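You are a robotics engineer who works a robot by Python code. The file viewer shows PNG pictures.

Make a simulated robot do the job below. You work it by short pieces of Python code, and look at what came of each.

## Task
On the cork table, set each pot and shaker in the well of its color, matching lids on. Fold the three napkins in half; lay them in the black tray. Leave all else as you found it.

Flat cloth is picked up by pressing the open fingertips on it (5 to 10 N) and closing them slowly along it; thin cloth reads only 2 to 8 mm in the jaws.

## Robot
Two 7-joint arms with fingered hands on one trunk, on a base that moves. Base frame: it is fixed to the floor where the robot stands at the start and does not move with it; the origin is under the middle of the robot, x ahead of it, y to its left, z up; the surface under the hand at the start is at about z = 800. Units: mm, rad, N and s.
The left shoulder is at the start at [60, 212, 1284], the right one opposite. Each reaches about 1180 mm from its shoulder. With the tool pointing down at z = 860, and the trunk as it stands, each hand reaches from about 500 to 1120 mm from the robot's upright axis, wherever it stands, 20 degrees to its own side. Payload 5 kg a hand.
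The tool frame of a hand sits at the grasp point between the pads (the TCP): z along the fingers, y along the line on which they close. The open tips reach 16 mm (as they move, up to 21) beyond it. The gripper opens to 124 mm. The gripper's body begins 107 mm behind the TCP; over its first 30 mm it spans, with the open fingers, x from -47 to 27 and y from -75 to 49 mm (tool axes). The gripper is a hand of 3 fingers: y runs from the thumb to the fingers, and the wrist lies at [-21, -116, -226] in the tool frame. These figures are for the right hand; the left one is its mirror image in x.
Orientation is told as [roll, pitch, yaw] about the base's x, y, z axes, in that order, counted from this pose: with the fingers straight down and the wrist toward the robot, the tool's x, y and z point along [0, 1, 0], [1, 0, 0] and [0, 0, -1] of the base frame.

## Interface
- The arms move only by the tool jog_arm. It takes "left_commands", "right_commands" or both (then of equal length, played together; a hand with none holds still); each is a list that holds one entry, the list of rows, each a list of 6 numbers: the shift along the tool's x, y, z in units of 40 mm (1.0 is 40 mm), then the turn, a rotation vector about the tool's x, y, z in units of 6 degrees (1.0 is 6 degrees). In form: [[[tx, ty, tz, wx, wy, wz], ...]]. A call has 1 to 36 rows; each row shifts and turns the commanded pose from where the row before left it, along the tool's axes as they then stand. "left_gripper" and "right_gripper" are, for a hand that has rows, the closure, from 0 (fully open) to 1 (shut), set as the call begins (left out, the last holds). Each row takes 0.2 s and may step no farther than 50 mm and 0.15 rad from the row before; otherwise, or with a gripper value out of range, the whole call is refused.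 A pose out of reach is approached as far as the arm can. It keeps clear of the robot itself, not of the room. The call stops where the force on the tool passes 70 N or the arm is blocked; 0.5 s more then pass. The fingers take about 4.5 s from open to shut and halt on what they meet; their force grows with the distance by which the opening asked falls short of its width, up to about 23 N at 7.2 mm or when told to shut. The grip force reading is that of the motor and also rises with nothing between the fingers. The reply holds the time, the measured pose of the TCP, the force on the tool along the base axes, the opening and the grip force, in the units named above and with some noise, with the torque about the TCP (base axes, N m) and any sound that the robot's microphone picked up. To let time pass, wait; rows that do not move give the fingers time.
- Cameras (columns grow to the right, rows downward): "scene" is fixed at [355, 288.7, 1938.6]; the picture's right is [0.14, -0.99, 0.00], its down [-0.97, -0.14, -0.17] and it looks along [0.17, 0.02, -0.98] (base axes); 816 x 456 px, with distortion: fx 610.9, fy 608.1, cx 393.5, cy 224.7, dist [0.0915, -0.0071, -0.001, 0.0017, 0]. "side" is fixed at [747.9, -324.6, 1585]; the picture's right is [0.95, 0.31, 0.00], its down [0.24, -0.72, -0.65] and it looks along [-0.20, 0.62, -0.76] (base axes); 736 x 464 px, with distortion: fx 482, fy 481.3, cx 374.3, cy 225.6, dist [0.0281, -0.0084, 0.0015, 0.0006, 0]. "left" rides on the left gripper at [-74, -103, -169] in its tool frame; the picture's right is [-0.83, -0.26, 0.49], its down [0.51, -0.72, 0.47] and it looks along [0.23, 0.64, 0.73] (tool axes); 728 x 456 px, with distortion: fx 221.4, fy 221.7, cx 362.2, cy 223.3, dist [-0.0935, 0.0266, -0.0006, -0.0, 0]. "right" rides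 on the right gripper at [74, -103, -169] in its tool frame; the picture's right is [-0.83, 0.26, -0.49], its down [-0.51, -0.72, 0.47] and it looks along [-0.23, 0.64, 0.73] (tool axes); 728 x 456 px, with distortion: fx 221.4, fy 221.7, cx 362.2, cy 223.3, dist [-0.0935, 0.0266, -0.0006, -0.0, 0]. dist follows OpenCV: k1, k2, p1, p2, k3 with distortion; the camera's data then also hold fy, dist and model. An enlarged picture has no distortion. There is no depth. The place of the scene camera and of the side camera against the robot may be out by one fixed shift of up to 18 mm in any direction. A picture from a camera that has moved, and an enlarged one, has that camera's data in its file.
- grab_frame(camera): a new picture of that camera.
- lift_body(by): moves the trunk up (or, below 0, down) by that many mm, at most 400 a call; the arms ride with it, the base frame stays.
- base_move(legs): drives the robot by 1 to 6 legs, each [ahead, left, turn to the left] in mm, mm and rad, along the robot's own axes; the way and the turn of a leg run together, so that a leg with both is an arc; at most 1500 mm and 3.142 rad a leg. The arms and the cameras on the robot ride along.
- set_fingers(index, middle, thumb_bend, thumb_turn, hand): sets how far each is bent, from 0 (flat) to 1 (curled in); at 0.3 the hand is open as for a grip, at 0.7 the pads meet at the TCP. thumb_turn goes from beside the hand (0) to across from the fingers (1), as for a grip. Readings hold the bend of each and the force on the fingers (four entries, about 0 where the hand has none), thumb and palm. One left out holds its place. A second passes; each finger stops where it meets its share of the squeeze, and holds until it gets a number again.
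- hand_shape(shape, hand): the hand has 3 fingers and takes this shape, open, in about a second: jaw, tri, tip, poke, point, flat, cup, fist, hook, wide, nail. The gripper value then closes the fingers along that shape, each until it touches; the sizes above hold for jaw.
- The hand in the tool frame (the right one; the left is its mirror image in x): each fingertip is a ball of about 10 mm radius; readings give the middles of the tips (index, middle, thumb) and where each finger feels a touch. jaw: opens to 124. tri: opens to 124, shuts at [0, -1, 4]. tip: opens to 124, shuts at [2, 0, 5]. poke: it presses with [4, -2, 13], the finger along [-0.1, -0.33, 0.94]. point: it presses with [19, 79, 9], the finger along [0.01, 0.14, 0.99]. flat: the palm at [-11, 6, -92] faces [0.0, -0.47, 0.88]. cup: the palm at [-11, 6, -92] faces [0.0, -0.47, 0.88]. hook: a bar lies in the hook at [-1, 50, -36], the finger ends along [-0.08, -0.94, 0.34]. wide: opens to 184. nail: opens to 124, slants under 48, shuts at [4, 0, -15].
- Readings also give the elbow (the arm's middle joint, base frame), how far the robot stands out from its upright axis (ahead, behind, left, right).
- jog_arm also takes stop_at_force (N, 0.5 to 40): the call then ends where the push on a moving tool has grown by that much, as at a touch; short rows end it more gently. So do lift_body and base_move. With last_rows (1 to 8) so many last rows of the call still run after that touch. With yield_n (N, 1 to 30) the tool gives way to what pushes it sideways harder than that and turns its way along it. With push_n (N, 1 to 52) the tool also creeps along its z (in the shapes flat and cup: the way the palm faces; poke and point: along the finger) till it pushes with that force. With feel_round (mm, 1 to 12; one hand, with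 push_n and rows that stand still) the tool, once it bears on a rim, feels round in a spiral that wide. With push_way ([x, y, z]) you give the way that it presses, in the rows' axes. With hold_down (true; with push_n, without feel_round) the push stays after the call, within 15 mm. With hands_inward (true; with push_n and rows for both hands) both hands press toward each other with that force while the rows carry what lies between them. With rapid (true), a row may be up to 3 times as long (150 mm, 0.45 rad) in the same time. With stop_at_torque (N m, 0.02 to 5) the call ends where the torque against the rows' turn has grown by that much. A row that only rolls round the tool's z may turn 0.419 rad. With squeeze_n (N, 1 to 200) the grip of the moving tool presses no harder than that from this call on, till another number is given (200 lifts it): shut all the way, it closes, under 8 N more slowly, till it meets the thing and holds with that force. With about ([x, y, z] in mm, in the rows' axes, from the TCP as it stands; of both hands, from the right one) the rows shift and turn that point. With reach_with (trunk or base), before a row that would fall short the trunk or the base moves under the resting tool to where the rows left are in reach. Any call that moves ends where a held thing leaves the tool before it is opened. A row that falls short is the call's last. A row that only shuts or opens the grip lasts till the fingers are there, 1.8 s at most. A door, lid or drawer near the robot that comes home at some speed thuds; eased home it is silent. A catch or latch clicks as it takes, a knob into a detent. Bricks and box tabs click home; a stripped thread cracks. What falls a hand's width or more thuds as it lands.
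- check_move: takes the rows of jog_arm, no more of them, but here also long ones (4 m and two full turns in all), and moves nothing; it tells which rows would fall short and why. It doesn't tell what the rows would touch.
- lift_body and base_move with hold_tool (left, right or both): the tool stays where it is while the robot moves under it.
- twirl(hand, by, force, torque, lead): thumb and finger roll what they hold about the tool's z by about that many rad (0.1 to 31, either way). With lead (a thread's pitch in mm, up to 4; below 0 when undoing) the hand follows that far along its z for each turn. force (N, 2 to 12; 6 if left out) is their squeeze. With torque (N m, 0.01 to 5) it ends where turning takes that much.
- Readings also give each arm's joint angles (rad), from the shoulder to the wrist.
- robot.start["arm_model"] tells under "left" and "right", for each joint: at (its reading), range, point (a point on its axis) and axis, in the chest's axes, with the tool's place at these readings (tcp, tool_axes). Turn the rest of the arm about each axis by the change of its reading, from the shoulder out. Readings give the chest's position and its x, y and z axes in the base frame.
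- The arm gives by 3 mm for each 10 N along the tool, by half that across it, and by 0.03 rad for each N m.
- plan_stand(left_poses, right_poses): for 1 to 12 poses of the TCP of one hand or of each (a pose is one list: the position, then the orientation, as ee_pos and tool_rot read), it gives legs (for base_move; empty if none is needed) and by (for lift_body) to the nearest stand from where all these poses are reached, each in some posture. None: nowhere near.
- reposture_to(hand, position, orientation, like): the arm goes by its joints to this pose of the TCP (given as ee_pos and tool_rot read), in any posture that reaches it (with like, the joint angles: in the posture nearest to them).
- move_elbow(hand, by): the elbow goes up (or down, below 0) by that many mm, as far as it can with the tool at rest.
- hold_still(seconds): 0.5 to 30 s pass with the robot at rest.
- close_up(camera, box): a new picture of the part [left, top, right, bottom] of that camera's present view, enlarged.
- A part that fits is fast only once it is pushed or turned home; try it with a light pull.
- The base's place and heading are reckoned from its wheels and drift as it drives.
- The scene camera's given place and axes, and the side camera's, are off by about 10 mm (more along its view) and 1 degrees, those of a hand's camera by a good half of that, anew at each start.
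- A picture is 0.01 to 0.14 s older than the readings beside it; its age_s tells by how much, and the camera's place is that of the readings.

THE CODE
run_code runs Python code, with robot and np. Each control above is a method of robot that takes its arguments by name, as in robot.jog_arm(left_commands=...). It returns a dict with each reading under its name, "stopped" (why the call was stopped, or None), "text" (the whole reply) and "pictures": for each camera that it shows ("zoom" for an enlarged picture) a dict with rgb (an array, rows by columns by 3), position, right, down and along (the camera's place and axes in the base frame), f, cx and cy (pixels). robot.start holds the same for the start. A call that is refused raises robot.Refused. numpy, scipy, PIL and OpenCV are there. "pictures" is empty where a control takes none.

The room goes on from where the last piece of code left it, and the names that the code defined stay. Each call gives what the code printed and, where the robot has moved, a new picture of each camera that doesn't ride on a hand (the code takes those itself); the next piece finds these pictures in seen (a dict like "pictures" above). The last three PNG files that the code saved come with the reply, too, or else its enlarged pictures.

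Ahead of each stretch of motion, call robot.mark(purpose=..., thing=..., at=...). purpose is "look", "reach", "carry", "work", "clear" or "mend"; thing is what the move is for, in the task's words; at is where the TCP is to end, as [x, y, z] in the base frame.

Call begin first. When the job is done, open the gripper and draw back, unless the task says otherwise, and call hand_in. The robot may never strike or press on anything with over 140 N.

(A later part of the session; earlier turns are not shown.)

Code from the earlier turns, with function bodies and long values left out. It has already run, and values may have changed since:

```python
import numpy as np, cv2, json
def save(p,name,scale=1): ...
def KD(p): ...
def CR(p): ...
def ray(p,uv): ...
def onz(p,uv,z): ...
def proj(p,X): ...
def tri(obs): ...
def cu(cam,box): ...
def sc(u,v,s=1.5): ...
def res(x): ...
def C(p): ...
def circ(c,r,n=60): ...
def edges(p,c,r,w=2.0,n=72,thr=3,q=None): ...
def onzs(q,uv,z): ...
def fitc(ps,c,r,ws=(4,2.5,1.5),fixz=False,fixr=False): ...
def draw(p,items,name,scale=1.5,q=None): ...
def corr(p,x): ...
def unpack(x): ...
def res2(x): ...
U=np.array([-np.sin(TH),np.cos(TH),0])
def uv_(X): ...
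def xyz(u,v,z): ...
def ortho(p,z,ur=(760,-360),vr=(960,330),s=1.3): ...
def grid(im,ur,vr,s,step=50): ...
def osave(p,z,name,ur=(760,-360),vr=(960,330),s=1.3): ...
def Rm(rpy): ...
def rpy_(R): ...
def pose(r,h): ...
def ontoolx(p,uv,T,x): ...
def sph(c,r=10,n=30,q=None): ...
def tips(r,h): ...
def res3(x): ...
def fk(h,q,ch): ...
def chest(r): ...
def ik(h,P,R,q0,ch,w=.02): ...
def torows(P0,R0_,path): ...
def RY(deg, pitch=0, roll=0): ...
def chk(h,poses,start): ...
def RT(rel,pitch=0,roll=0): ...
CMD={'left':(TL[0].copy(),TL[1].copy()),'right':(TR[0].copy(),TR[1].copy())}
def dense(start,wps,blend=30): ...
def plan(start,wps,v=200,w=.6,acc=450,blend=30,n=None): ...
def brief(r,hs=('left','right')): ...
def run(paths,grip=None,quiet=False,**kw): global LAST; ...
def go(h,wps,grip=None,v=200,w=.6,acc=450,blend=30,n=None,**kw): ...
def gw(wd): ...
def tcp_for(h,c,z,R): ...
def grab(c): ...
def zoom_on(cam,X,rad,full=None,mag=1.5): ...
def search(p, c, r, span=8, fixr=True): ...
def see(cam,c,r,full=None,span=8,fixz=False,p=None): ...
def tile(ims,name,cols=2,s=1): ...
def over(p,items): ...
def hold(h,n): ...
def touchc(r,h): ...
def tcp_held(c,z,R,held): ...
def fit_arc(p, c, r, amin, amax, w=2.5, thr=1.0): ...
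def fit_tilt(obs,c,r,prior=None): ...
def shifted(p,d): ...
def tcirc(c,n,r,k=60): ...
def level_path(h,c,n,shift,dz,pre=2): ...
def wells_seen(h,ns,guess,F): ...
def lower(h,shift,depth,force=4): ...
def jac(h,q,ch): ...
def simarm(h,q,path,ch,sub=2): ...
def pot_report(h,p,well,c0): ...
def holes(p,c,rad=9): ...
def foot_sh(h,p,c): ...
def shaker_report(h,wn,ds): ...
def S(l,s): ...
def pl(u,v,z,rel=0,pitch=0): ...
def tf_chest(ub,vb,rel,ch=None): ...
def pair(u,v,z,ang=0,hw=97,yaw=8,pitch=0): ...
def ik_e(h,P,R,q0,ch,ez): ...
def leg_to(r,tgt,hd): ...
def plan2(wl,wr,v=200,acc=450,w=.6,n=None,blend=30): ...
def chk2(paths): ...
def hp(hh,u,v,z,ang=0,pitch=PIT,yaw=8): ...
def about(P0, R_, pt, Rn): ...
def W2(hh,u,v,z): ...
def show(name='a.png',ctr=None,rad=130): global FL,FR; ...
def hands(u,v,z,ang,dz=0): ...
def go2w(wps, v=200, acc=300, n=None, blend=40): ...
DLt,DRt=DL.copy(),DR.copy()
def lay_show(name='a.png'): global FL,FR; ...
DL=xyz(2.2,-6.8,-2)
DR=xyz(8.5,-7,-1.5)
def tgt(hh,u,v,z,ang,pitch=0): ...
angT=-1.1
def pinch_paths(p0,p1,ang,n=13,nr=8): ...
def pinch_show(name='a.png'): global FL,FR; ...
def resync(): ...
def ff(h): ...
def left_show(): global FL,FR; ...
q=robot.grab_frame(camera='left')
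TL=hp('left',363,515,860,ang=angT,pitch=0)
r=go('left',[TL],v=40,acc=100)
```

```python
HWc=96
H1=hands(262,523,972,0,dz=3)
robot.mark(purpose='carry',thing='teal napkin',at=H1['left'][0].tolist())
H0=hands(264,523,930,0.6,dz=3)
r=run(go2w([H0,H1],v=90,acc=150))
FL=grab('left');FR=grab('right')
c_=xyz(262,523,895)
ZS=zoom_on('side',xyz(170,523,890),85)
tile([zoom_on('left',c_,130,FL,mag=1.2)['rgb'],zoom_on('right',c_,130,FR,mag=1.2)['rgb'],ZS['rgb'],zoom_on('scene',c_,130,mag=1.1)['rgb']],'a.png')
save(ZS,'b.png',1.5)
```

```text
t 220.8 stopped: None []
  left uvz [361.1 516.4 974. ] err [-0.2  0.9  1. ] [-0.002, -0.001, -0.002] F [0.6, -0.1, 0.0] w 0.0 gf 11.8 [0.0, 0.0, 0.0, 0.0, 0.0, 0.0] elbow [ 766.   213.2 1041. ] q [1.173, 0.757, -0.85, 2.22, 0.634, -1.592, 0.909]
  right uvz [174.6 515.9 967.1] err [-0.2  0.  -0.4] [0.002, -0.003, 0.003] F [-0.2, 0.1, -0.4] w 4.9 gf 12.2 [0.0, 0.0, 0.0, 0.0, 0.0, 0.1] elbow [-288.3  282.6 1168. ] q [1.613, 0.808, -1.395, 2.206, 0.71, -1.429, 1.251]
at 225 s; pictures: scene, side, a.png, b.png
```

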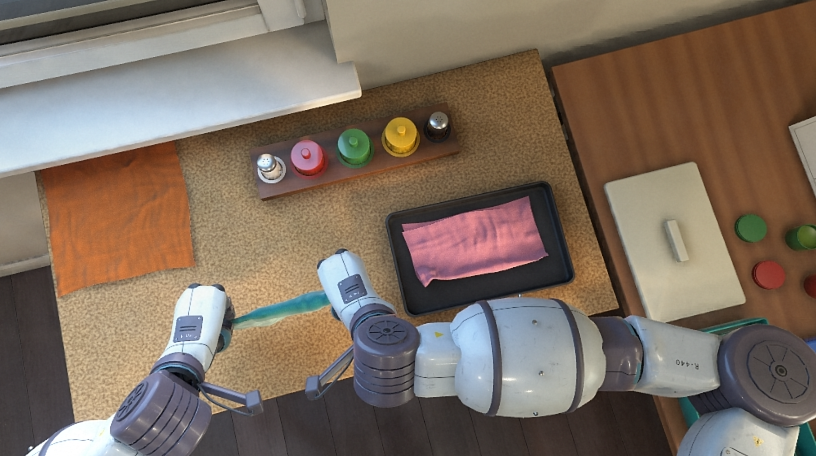

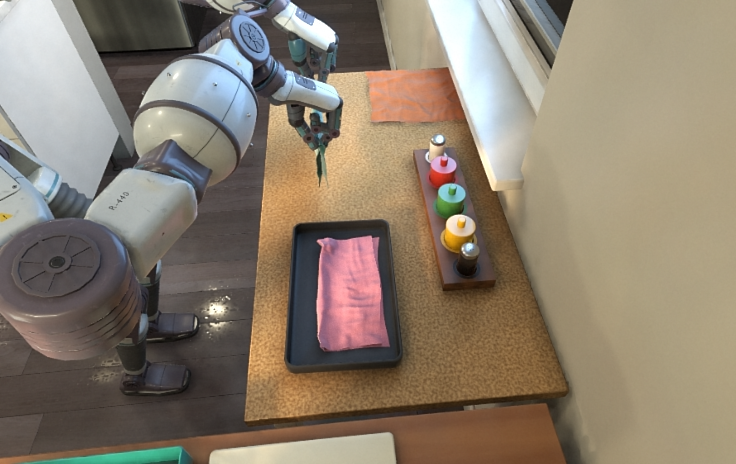

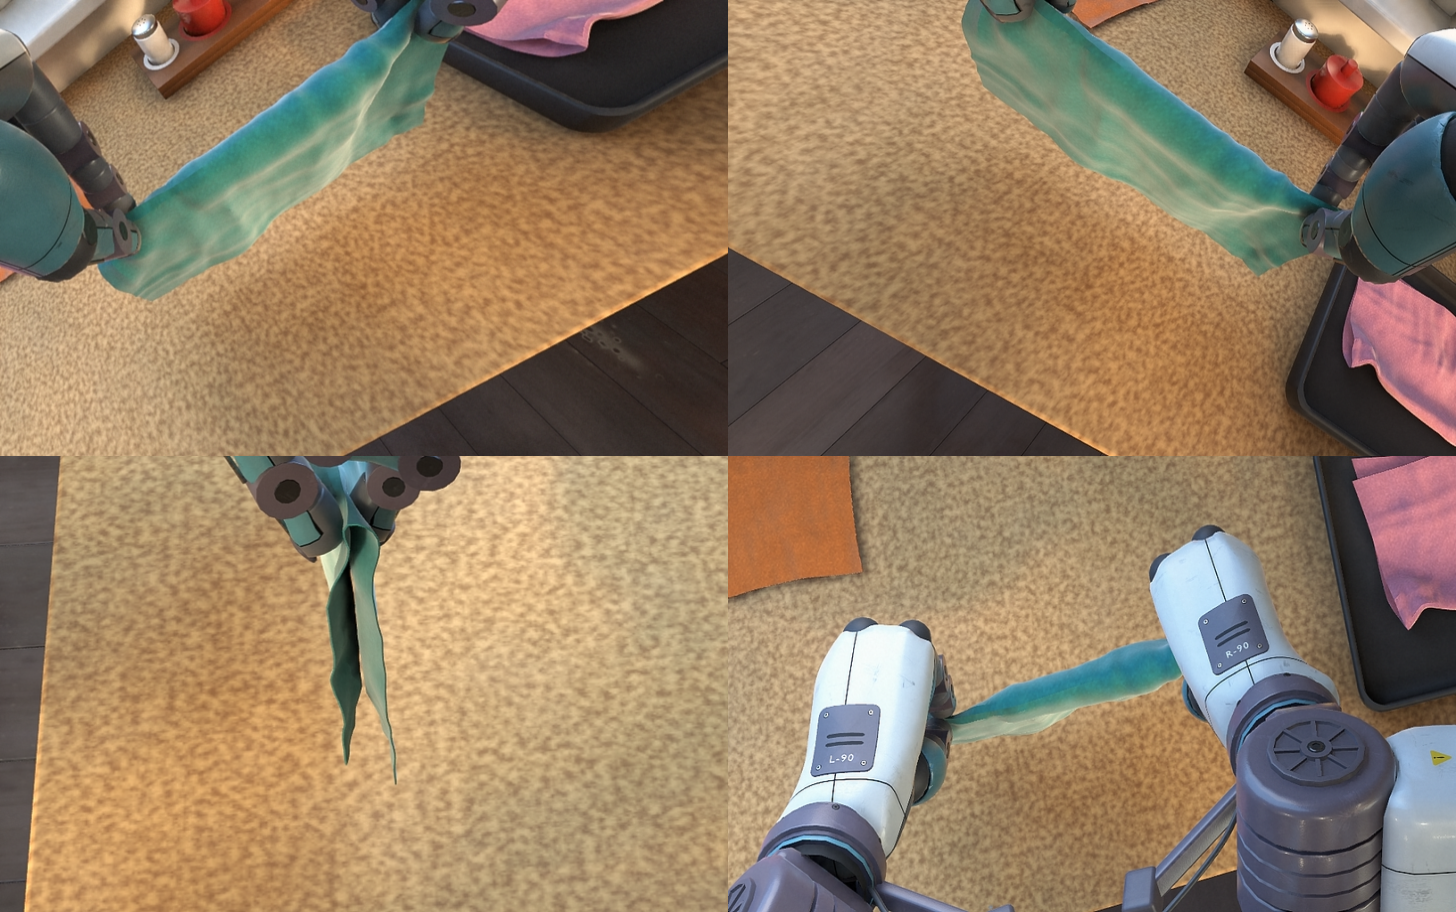

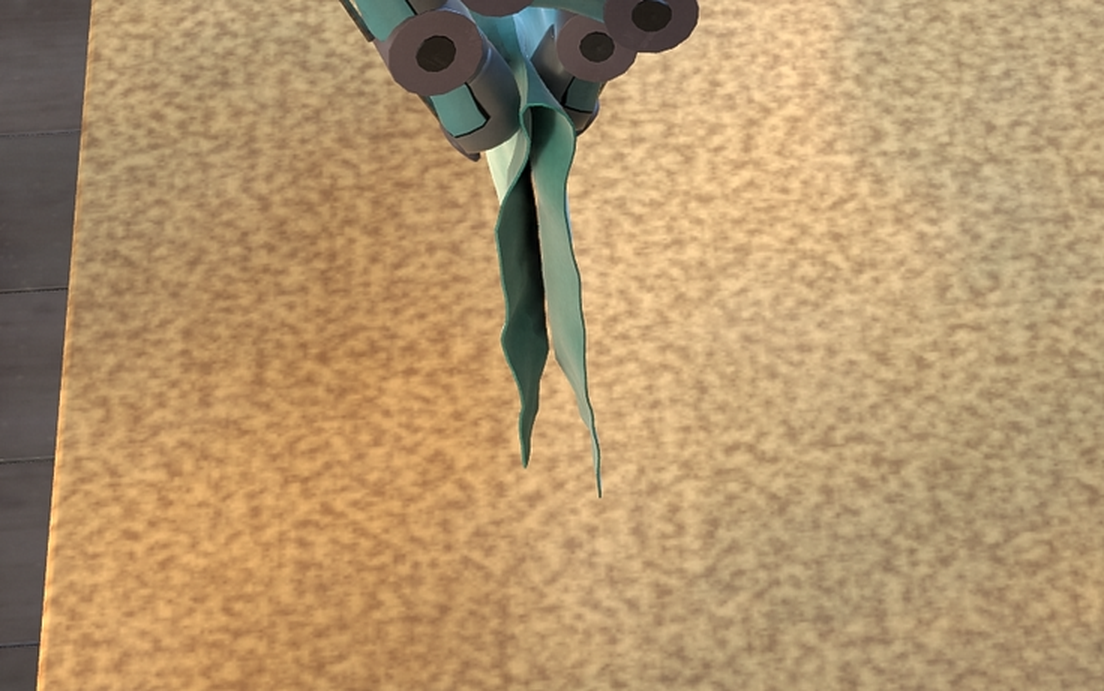

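```python
def onplane(p,uv,n,d):
    o,dd=ray(p,uv); return o+dd*(d-o@n)/(dd@n)
for nm,px in (('near corner',(525,467)),('far corner',(600,497)),('crest',(535,104))):
    print(nm,[uv_(onplane(ZS,sc(*px),U,u_)) for u_ in (136,142)])
# near flap's corners from the hand cameras
ZL=zoom_on('left',c_,130,FL,mag=1.2); ZR=zoom_on('right',c_,130,FR,mag=1.2)
print(ZL['rgb'].shape,ZR['rgb'].shape)
def tl(p,x,y): H_,W_=p['rgb'].shape[:2]; return ((x+.5)*W_/728-.5,(y+.5)*H_/456-.5)
X,e=tri([(shifted(ZL,DL),tl(ZL,424,119)),(shifted(ZR,DR),tl(ZR,1260-728,275)),(ZS,sc(525,467))]); print('near right',uv_(X),e)
X,e=tri([(shifted(ZL,DL),tl(ZL,151,300)),(shifted(ZR,DR),tl(ZR,996-728,101))]); print('near left',uv_(X),e)
ur3=(100,-270);vr3=(680,420)
zt=zoom_on('scene',xyz(-82,546,815),150,mag=1.1)
osave(zt,810,'o.png',ur3,vr3,3)
save(zoom_on('side',xyz(-60,546,815),110,mag=1.1),'b.png',1.6)
```

```text
near corner [array([136. , 506.3, 866. ]), array([142. , 505.9, 860.1])]
far corner [array([136. , 524.2, 853.8]), array([142. , 523.9, 847.8])]
crest [array([136. , 518.6, 981.7]), array([142. , 518.2, 976.8])]
(453, 728, 3) (453, 728, 3)
near right [149.4 510.2 856.5] [np.float64(2.1310659834355037), np.float64(7.341948570246908), np.float64(5.4137998077169796)]
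near left [424.8 534.1 796.1] [np.float64(0.3087984235530949), np.float64(0.30879842355312576)]
at 232 s; pictures: o.png, b.png
```

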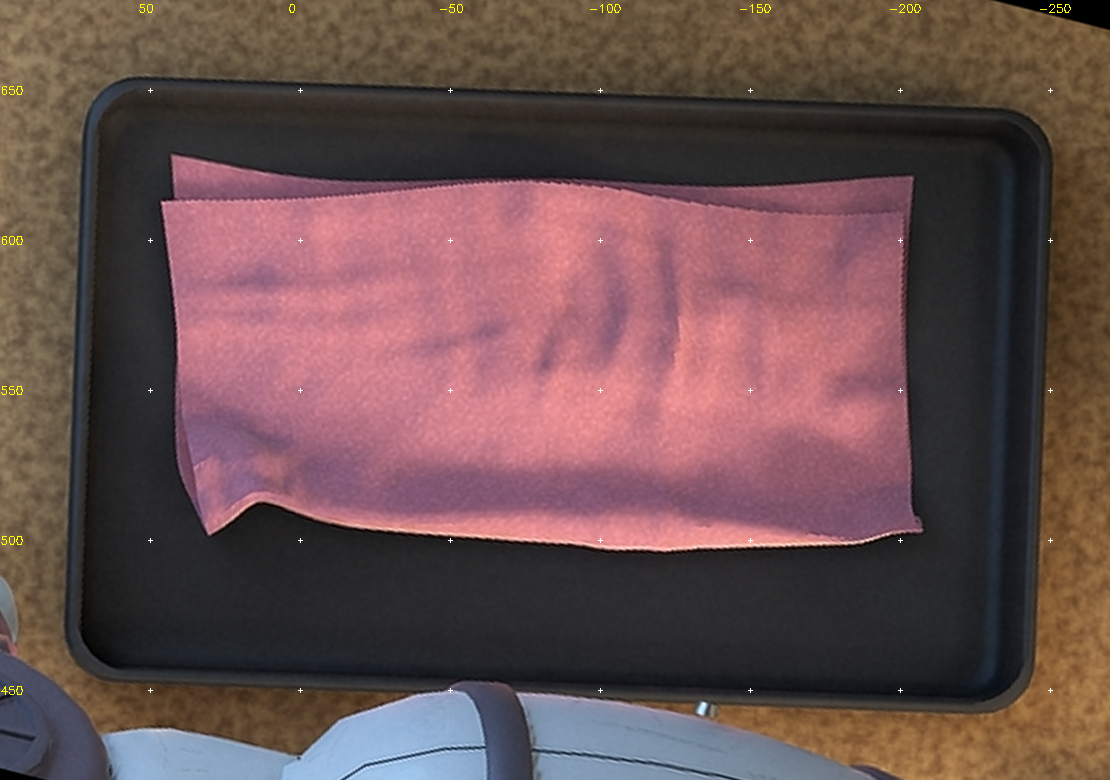

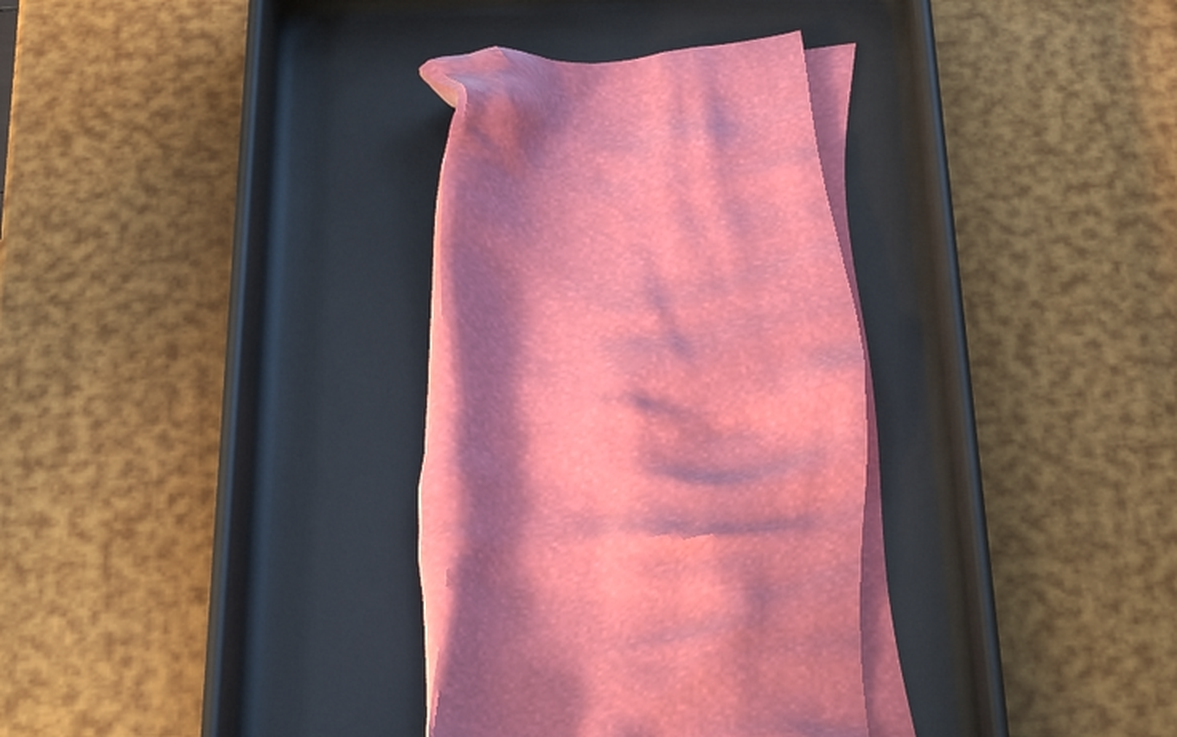

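```python
zs2=zoom_on('side',xyz(-60,546,815),110,mag=1.1)
def from_ortho(p,u,v,z): return proj(C(p),xyz(u,v,z)[None])[0]
X,e=tri([(zt,from_ortho(zt,30.3,502,810)),(zs2,sc(420,70,1.6))]); print('left fold corner',uv_(X),e)
X,e=tri([(zt,from_ortho(zt,46,613,810)),(zs2,sc(801,31,1.6))]); print('left top corner',uv_(X),e)
X,e=tri([(zt,from_ortho(zt,42.7,628.6,810)),(zs2,sc(856,43,1.6))]); print('left bottom corner',uv_(X),e)
X,e=tri([(zt,from_ortho(zt,13,512.5,810)),(zs2,sc(455,108,1.6))]); print('notch',uv_(X),e)
zs3=zoom_on('side',xyz(-190,546,815),60,mag=1.2); save(zs3,'b.png',1.6)
zr3=zoom_on('right',xyz(-30,520,815),100,mag=1.1); zl3=zoom_on('left',xyz(-30,520,815),100,mag=1.1)
tile([zl3['rgb'],zr3['rgb']],'a.png')
```

```text
left fold corner [ 47.1 498.9 798.5] [np.float64(4.496442463746694), np.float64(4.4964424637468055)]
left top corner [ 61.9 613.  786.8] [np.float64(3.610657078099722), np.float64(3.610657078099848)]
left bottom corner [ 58.3 629.4 783.7] [np.float64(3.4969331901232996), np.float64(3.4969331901233263)]
notch [ 30.  509.2 800.8] [np.float64(4.459194409070439), np.float64(4.459194409070401)]
at 239 s; pictures: b.png, a.png
```

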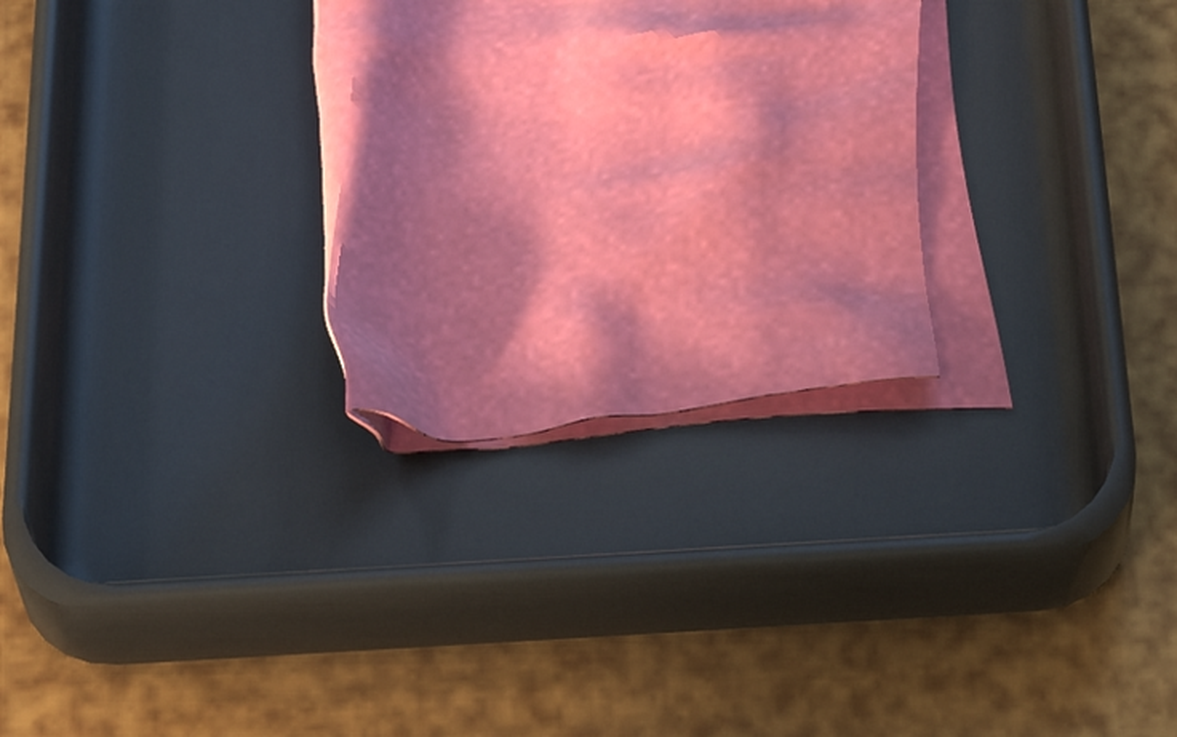

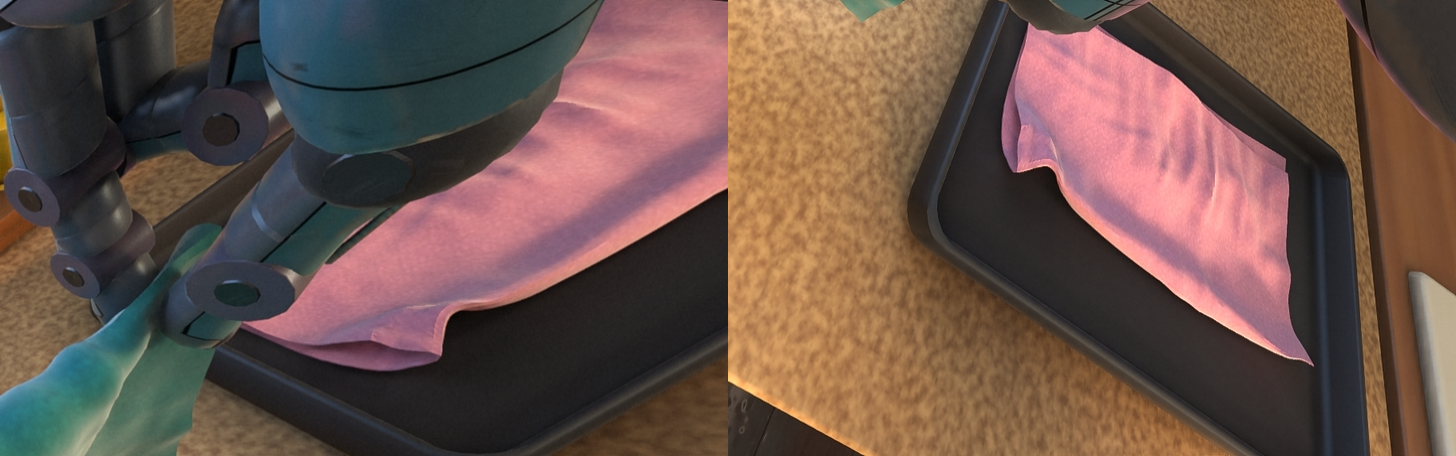

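```python
DL=DLt.copy(); DR=DRt.copy()
A1=hands(150,522,984,-.7,dz=5); A2=hands(0,505,984,-1.6,dz=5.5); A3=hands(-82,483,972,-2.1,dz=5.5); A4=hands(-82,482,950,-2.1,dz=5.5)
paths=go2w([A1,A2,A3],v=170,acc=170,blend=60)
print(len(paths['left']),chk2(paths))
print([np.round(uv_(a[0]),0).tolist() for a in paths['left']])
print([round(np.linalg.norm(a[0]-b[0]),1) for a,b in zip(paths['left'],paths['right'])])
```

```text
16 every row is in reach
[[357.0, 516.0, 973.0], [348.0, 516.0, 975.0], [332.0, 517.0, 977.0], [311.0, 517.0, 981.0], [283.0, 518.0, 985.0], [251.0, 517.0, 988.0], [218.0, 515.0, 990.0], [186.0, 512.0, 991.0], [153.0, 509.0, 991.0], [121.0, 505.0, 991.0], [89.0, 500.0, 989.0], [62.0, 494.0, 986.0], [41.0, 489.0, 983.0], [26.0, 485.0, 981.0], [17.0, 483.0, 980.0], [14.0, 482.0, 980.0]]
[np.float64(185.8), np.float64(185.9), np.float64(186.0), np.float64(186.2), np.float64(186.4), np.float64(186.6), np.float64(186.6), np.float64(186.6), np.float64(186.5), np.float64(186.4), np.float64(186.2), np.float64(186.0), np.float64(185.9), np.float64(185.8), np.float64(185.7), np.float64(185.7)]
at 243 s; pictures: scene, side
```

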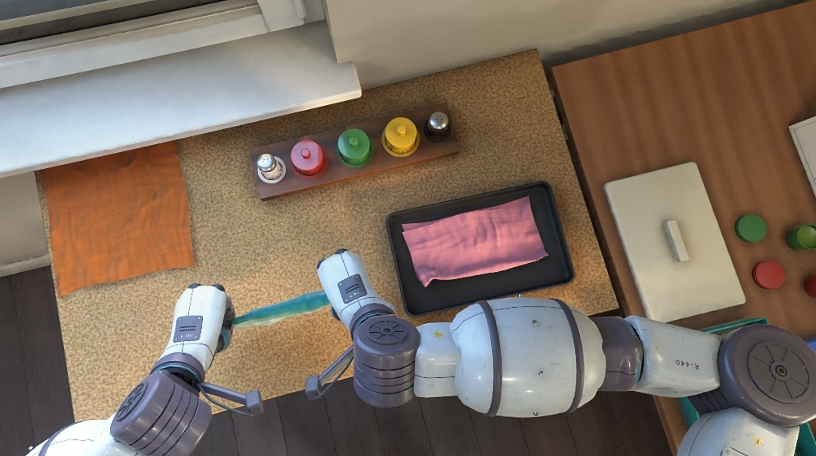

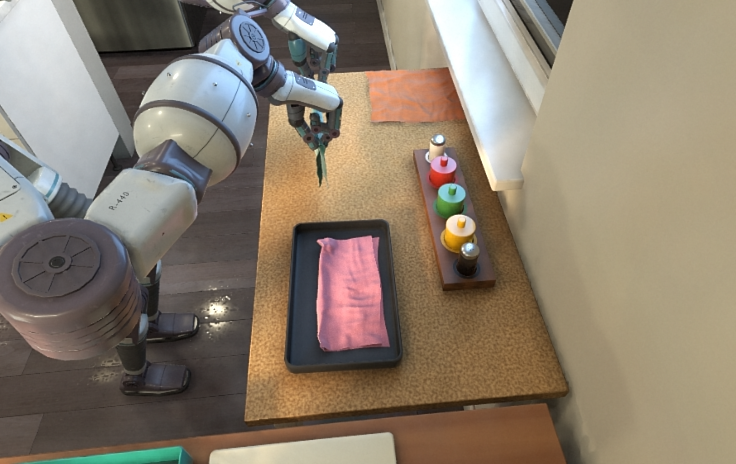

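```python
robot.mark(purpose='carry',thing='teal napkin',at=hands(-82,577,846,-2.1,dz=3)['left'][0].tolist())
r=run(paths)
def lay_show2(name='a.png',v=510,z=850):
    global FL,FR
    FL=grab('left');FR=grab('right'); c_=xyz(-85,v,z)
    tile([zoom_on('left',c_+DL,130,FL,mag=1.15)['rgb'],zoom_on('right',c_+DR,130,FR,mag=1.15)['rgb'],zoom_on('side',xyz(-195,v,z),75)['rgb'],zoom_on('scene',xyz(-85,545,815),115,mag=1.1)['rgb']],name)
lay_show2('a.png',490,860)
```

```text
t 247.4 stopped: None []
  left uvz [ 13.2 482.2 980. ] err [ 0.3 -0.3  0.5] [-0.002, -0.003, 0.002] F [0.5, -0.4, 0.0] w 0.0 gf 12.1 [0.1, 0.1, 0.0, 0.0, 0.0, 0.0] elbow [ 477.8  370.3 1073. ] q [1.487, 0.117, -1.295, 1.906, 0.506, -1.777, 1.29]
  right uvz [-171.9  477.1  965.4] err [-0.1 -0.5  0.4] [-0.001, 0.002, -0.001] F [-0.3, 0.0, -0.1] w 4.9 gf 12.1 [0.1, 0.0, 0.1, 0.1, 0.0, 0.1] elbow [-444.9    0.2 1270. ] q [1.552, 1.529, -1.374, 2.178, 1.002, -0.883, 0.75]
at 248 s; pictures: scene, side, a.png
```

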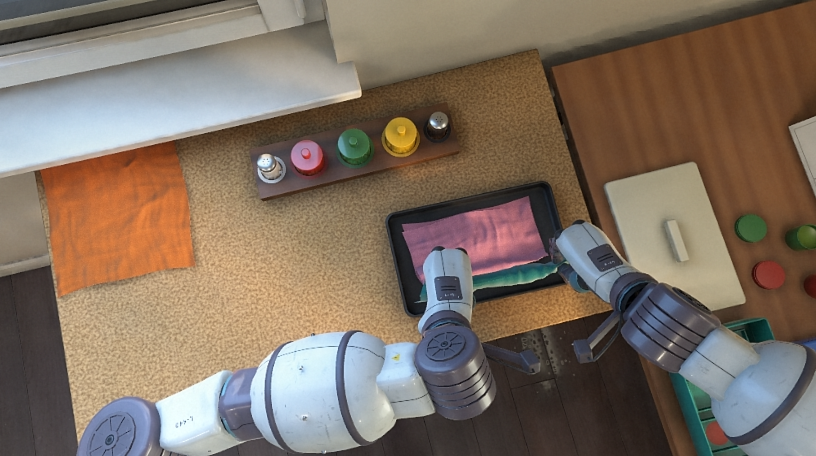

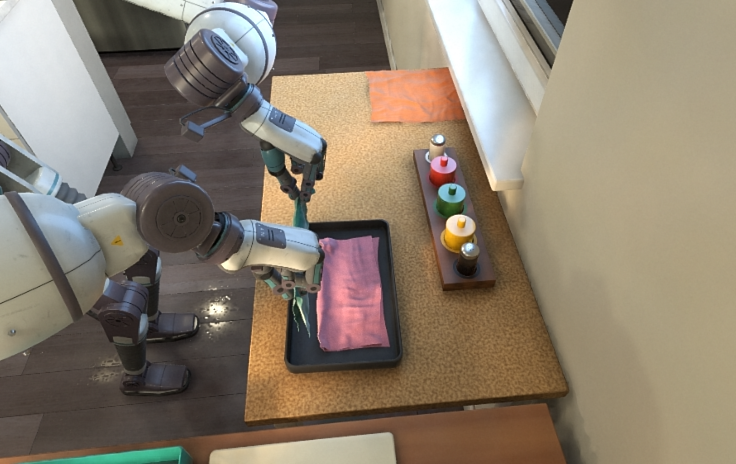

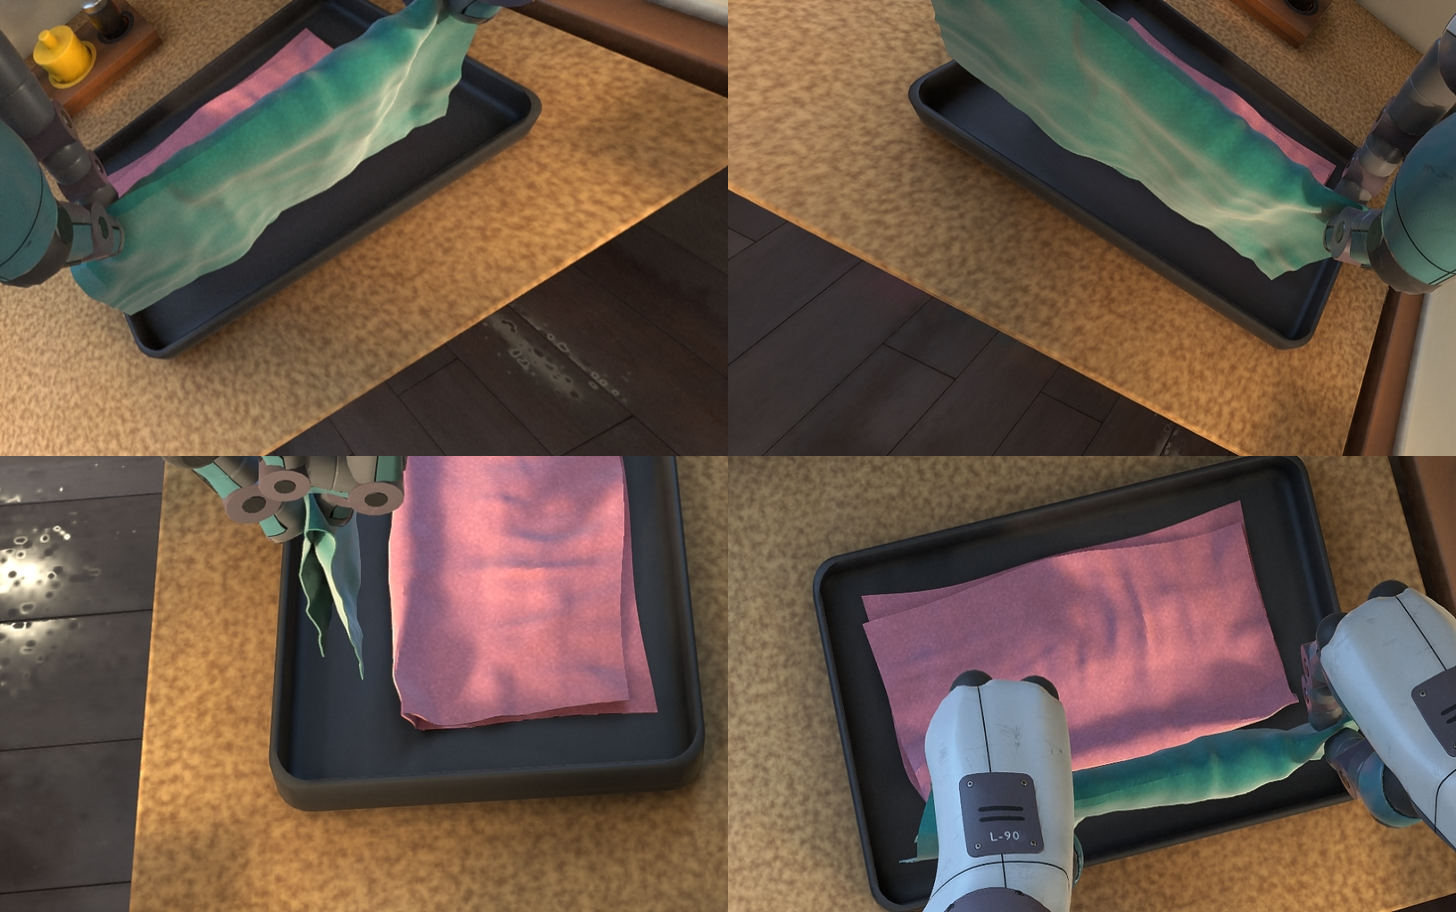

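```python
zt=zoom_on('scene',xyz(-82,520,830),150,mag=1.1)
osave(zt,845,'o.png',(100,-270),(600,420),3.5)
z2=zoom_on('scene',xyz(35,490,845),40); z3=zoom_on('side',xyz(30,490,880),70)
tile([z2['rgb'],z3['rgb']],'a.png')
```

```text
at 248 s; pictures: o.png, a.png
```

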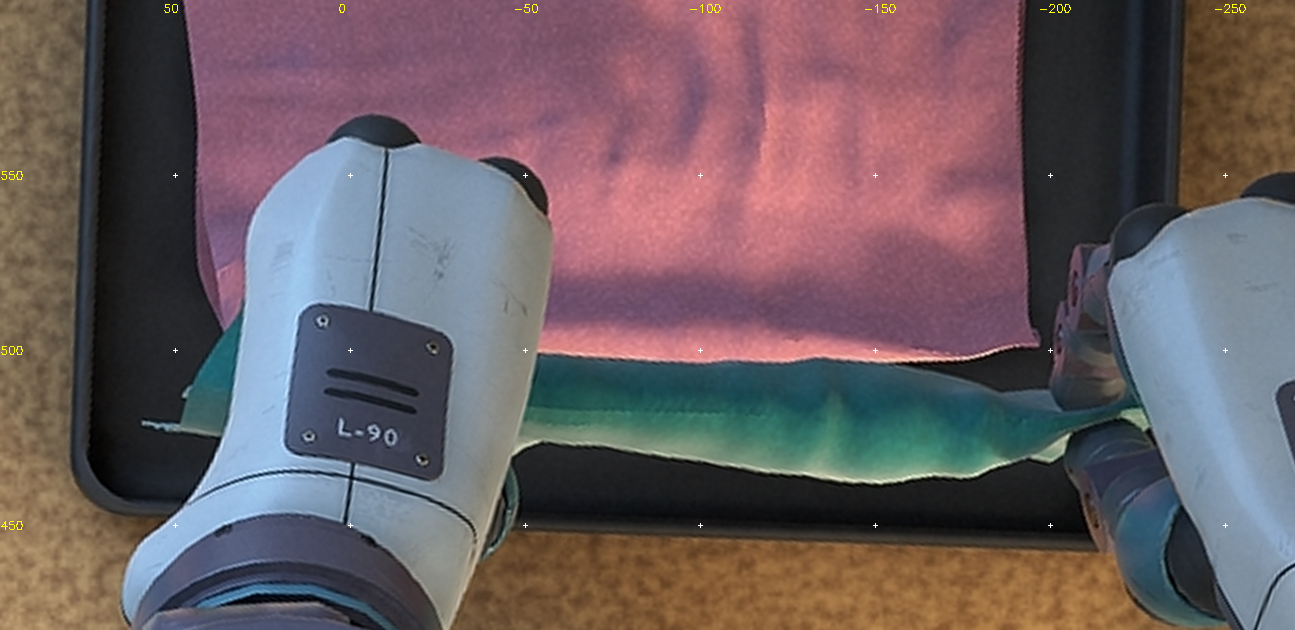

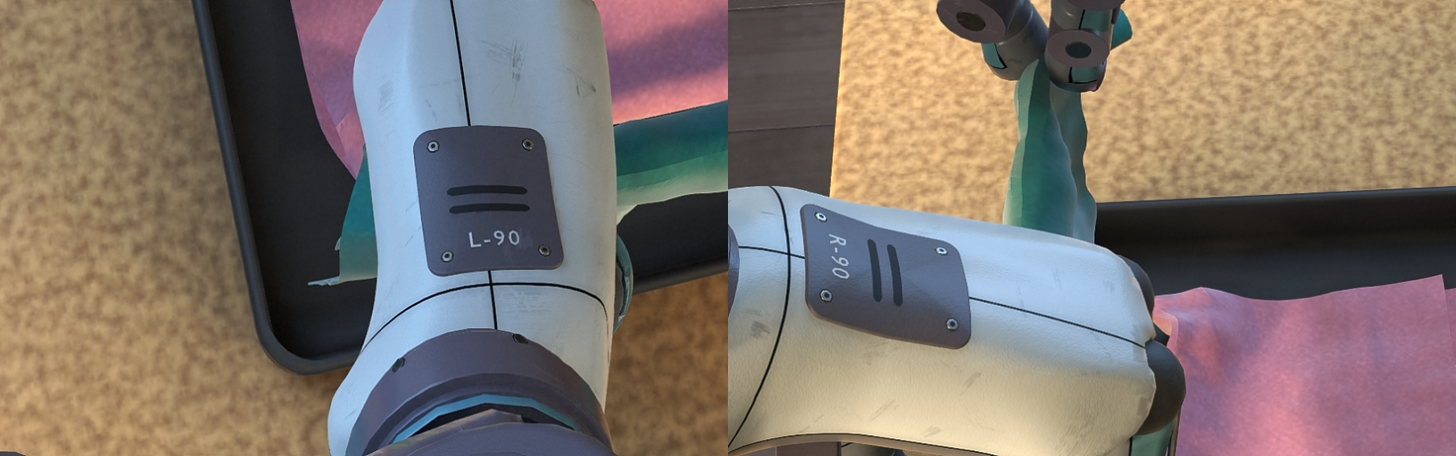

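```python
B=[hands(-88,483,946,-2.1,dz=5.5),hands(-88,487,929,-2.1,dz=5.5),hands(-88.5,502,910,-2.1,dz=5.5)]
r=run(go2w(B,v=70,acc=120,blend=10))
lay_show2('a.png',495,845)
```

```text
t 249.7 stopped: None []
  left uvz [  7.8 501.8 917.9] err [0.5 0.9 0.4] [-0.002, -0.003, 0.002] F [0.3, -0.2, -0.4] w 0.0 gf 11.9 [0.1, 0.0, 0.0, 0.1, 0.1, 0.0] elbow [ 481.9  358.3 1049.9] q [1.435, 0.124, -1.349, 1.822, 0.443, -1.663, 1.281]
  right uvz [-178.2  496.   903.5] err [-0.4 -0.4  0.5] [-0.001, 0.002, -0.002] F [-0.4, -0.1, 0.1] w 4.9 gf 11.7 [0.0, 0.0, 0.0, 0.1, 0.0, 0.0] elbow [-440.8   23.8 1250.7] q [1.471, 1.466, -1.408, 2.087, 0.902, -0.792, 0.787]
at 251 s; pictures: scene, side, a.png
```

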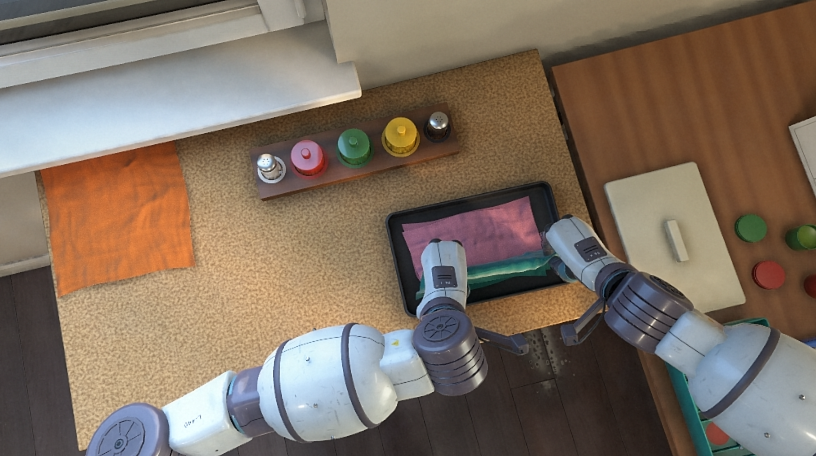

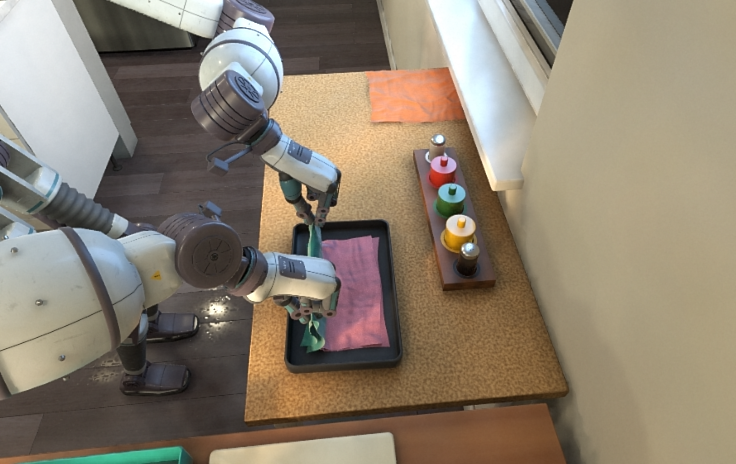

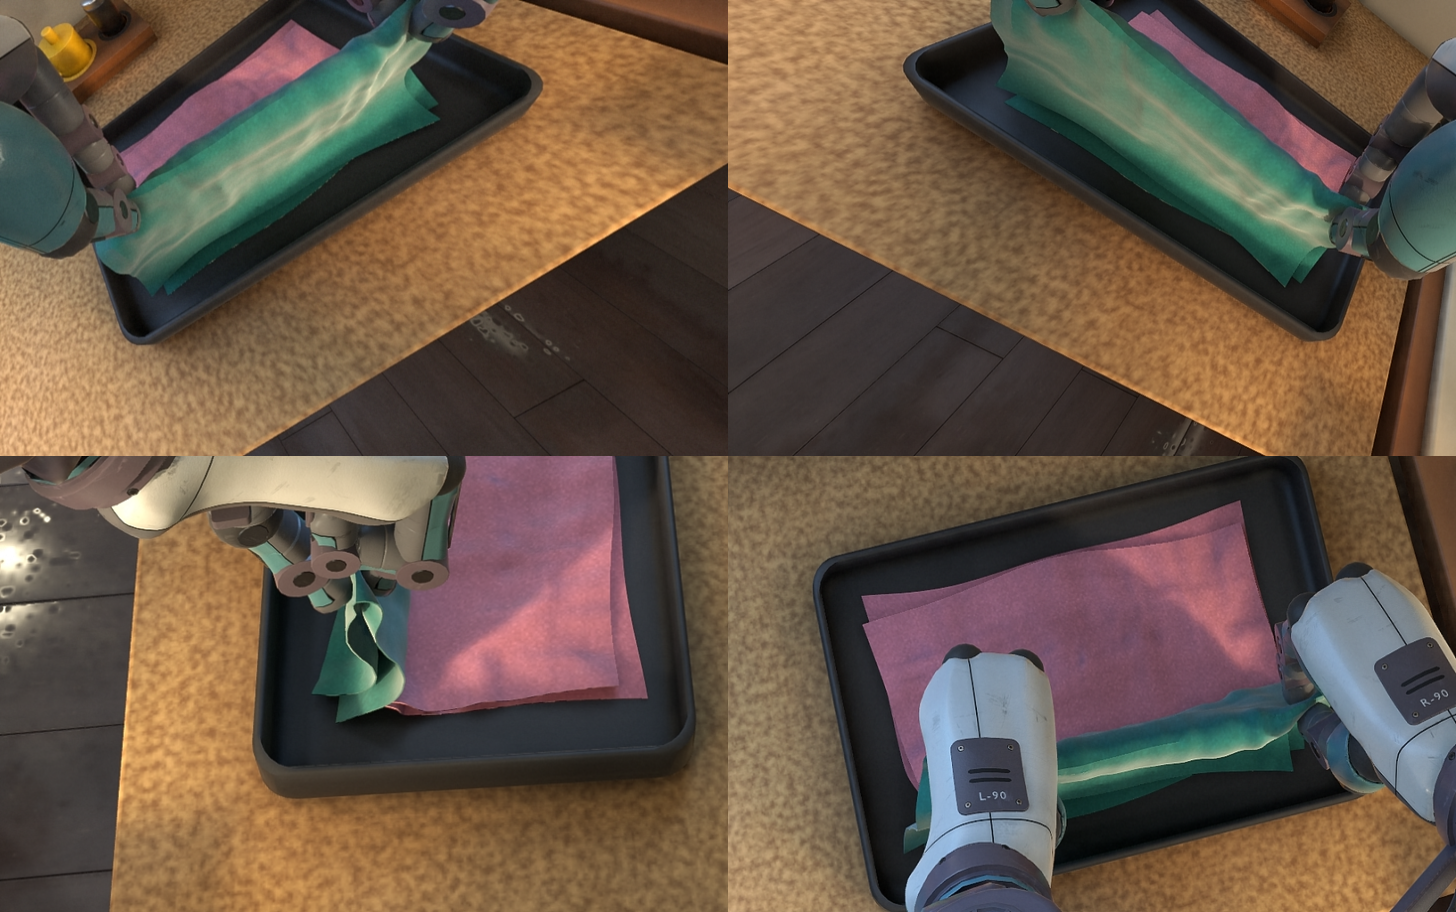

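```python
B=[hands(-89,526,891,-2.1,dz=5),hands(-89.5,554,866,-2.1,dz=4),hands(-90,576,843,-2.1,dz=2.5)]
r=run(go2w(B,v=80,acc=130,blend=15))
lay_show2('a.png',535,825)
zt=zoom_on('scene',xyz(-82,546,815),150,mag=1.1)
osave(zt,815,'o.png',ur3,vr3,3)
```

```text
t 253.8 stopped: None []
  left uvz [  6.1 575.4 847.6] err [0.1 0.6 0.1] [-0.002, -0.0, 0.002] F [0.3, -0.6, -0.2] w 0.0 gf 11.1 [0.0, 0.0, 0.0, 0.0, 0.1, 0.0] elbow [ 474.9  352.  1037.9] q [1.41, 0.11, -1.37, 1.588, 0.414, -1.452, 1.206]
  right uvz [-179.3  570.1  839.7] err [-0.4 -0.   0.7] [0.001, -0.003, -0.001] F [-0.6, -0.2, 0.0] w 4.9 gf 12.3 [0.0, 0.1, 0.0, 0.1, 0.0, 0.0] elbow [-419.2   92.7 1210.8] q [1.47, 1.297, -1.466, 1.859, 0.874, -0.717, 0.761]
at 254 s; pictures: scene, side, a.png, o.png
```

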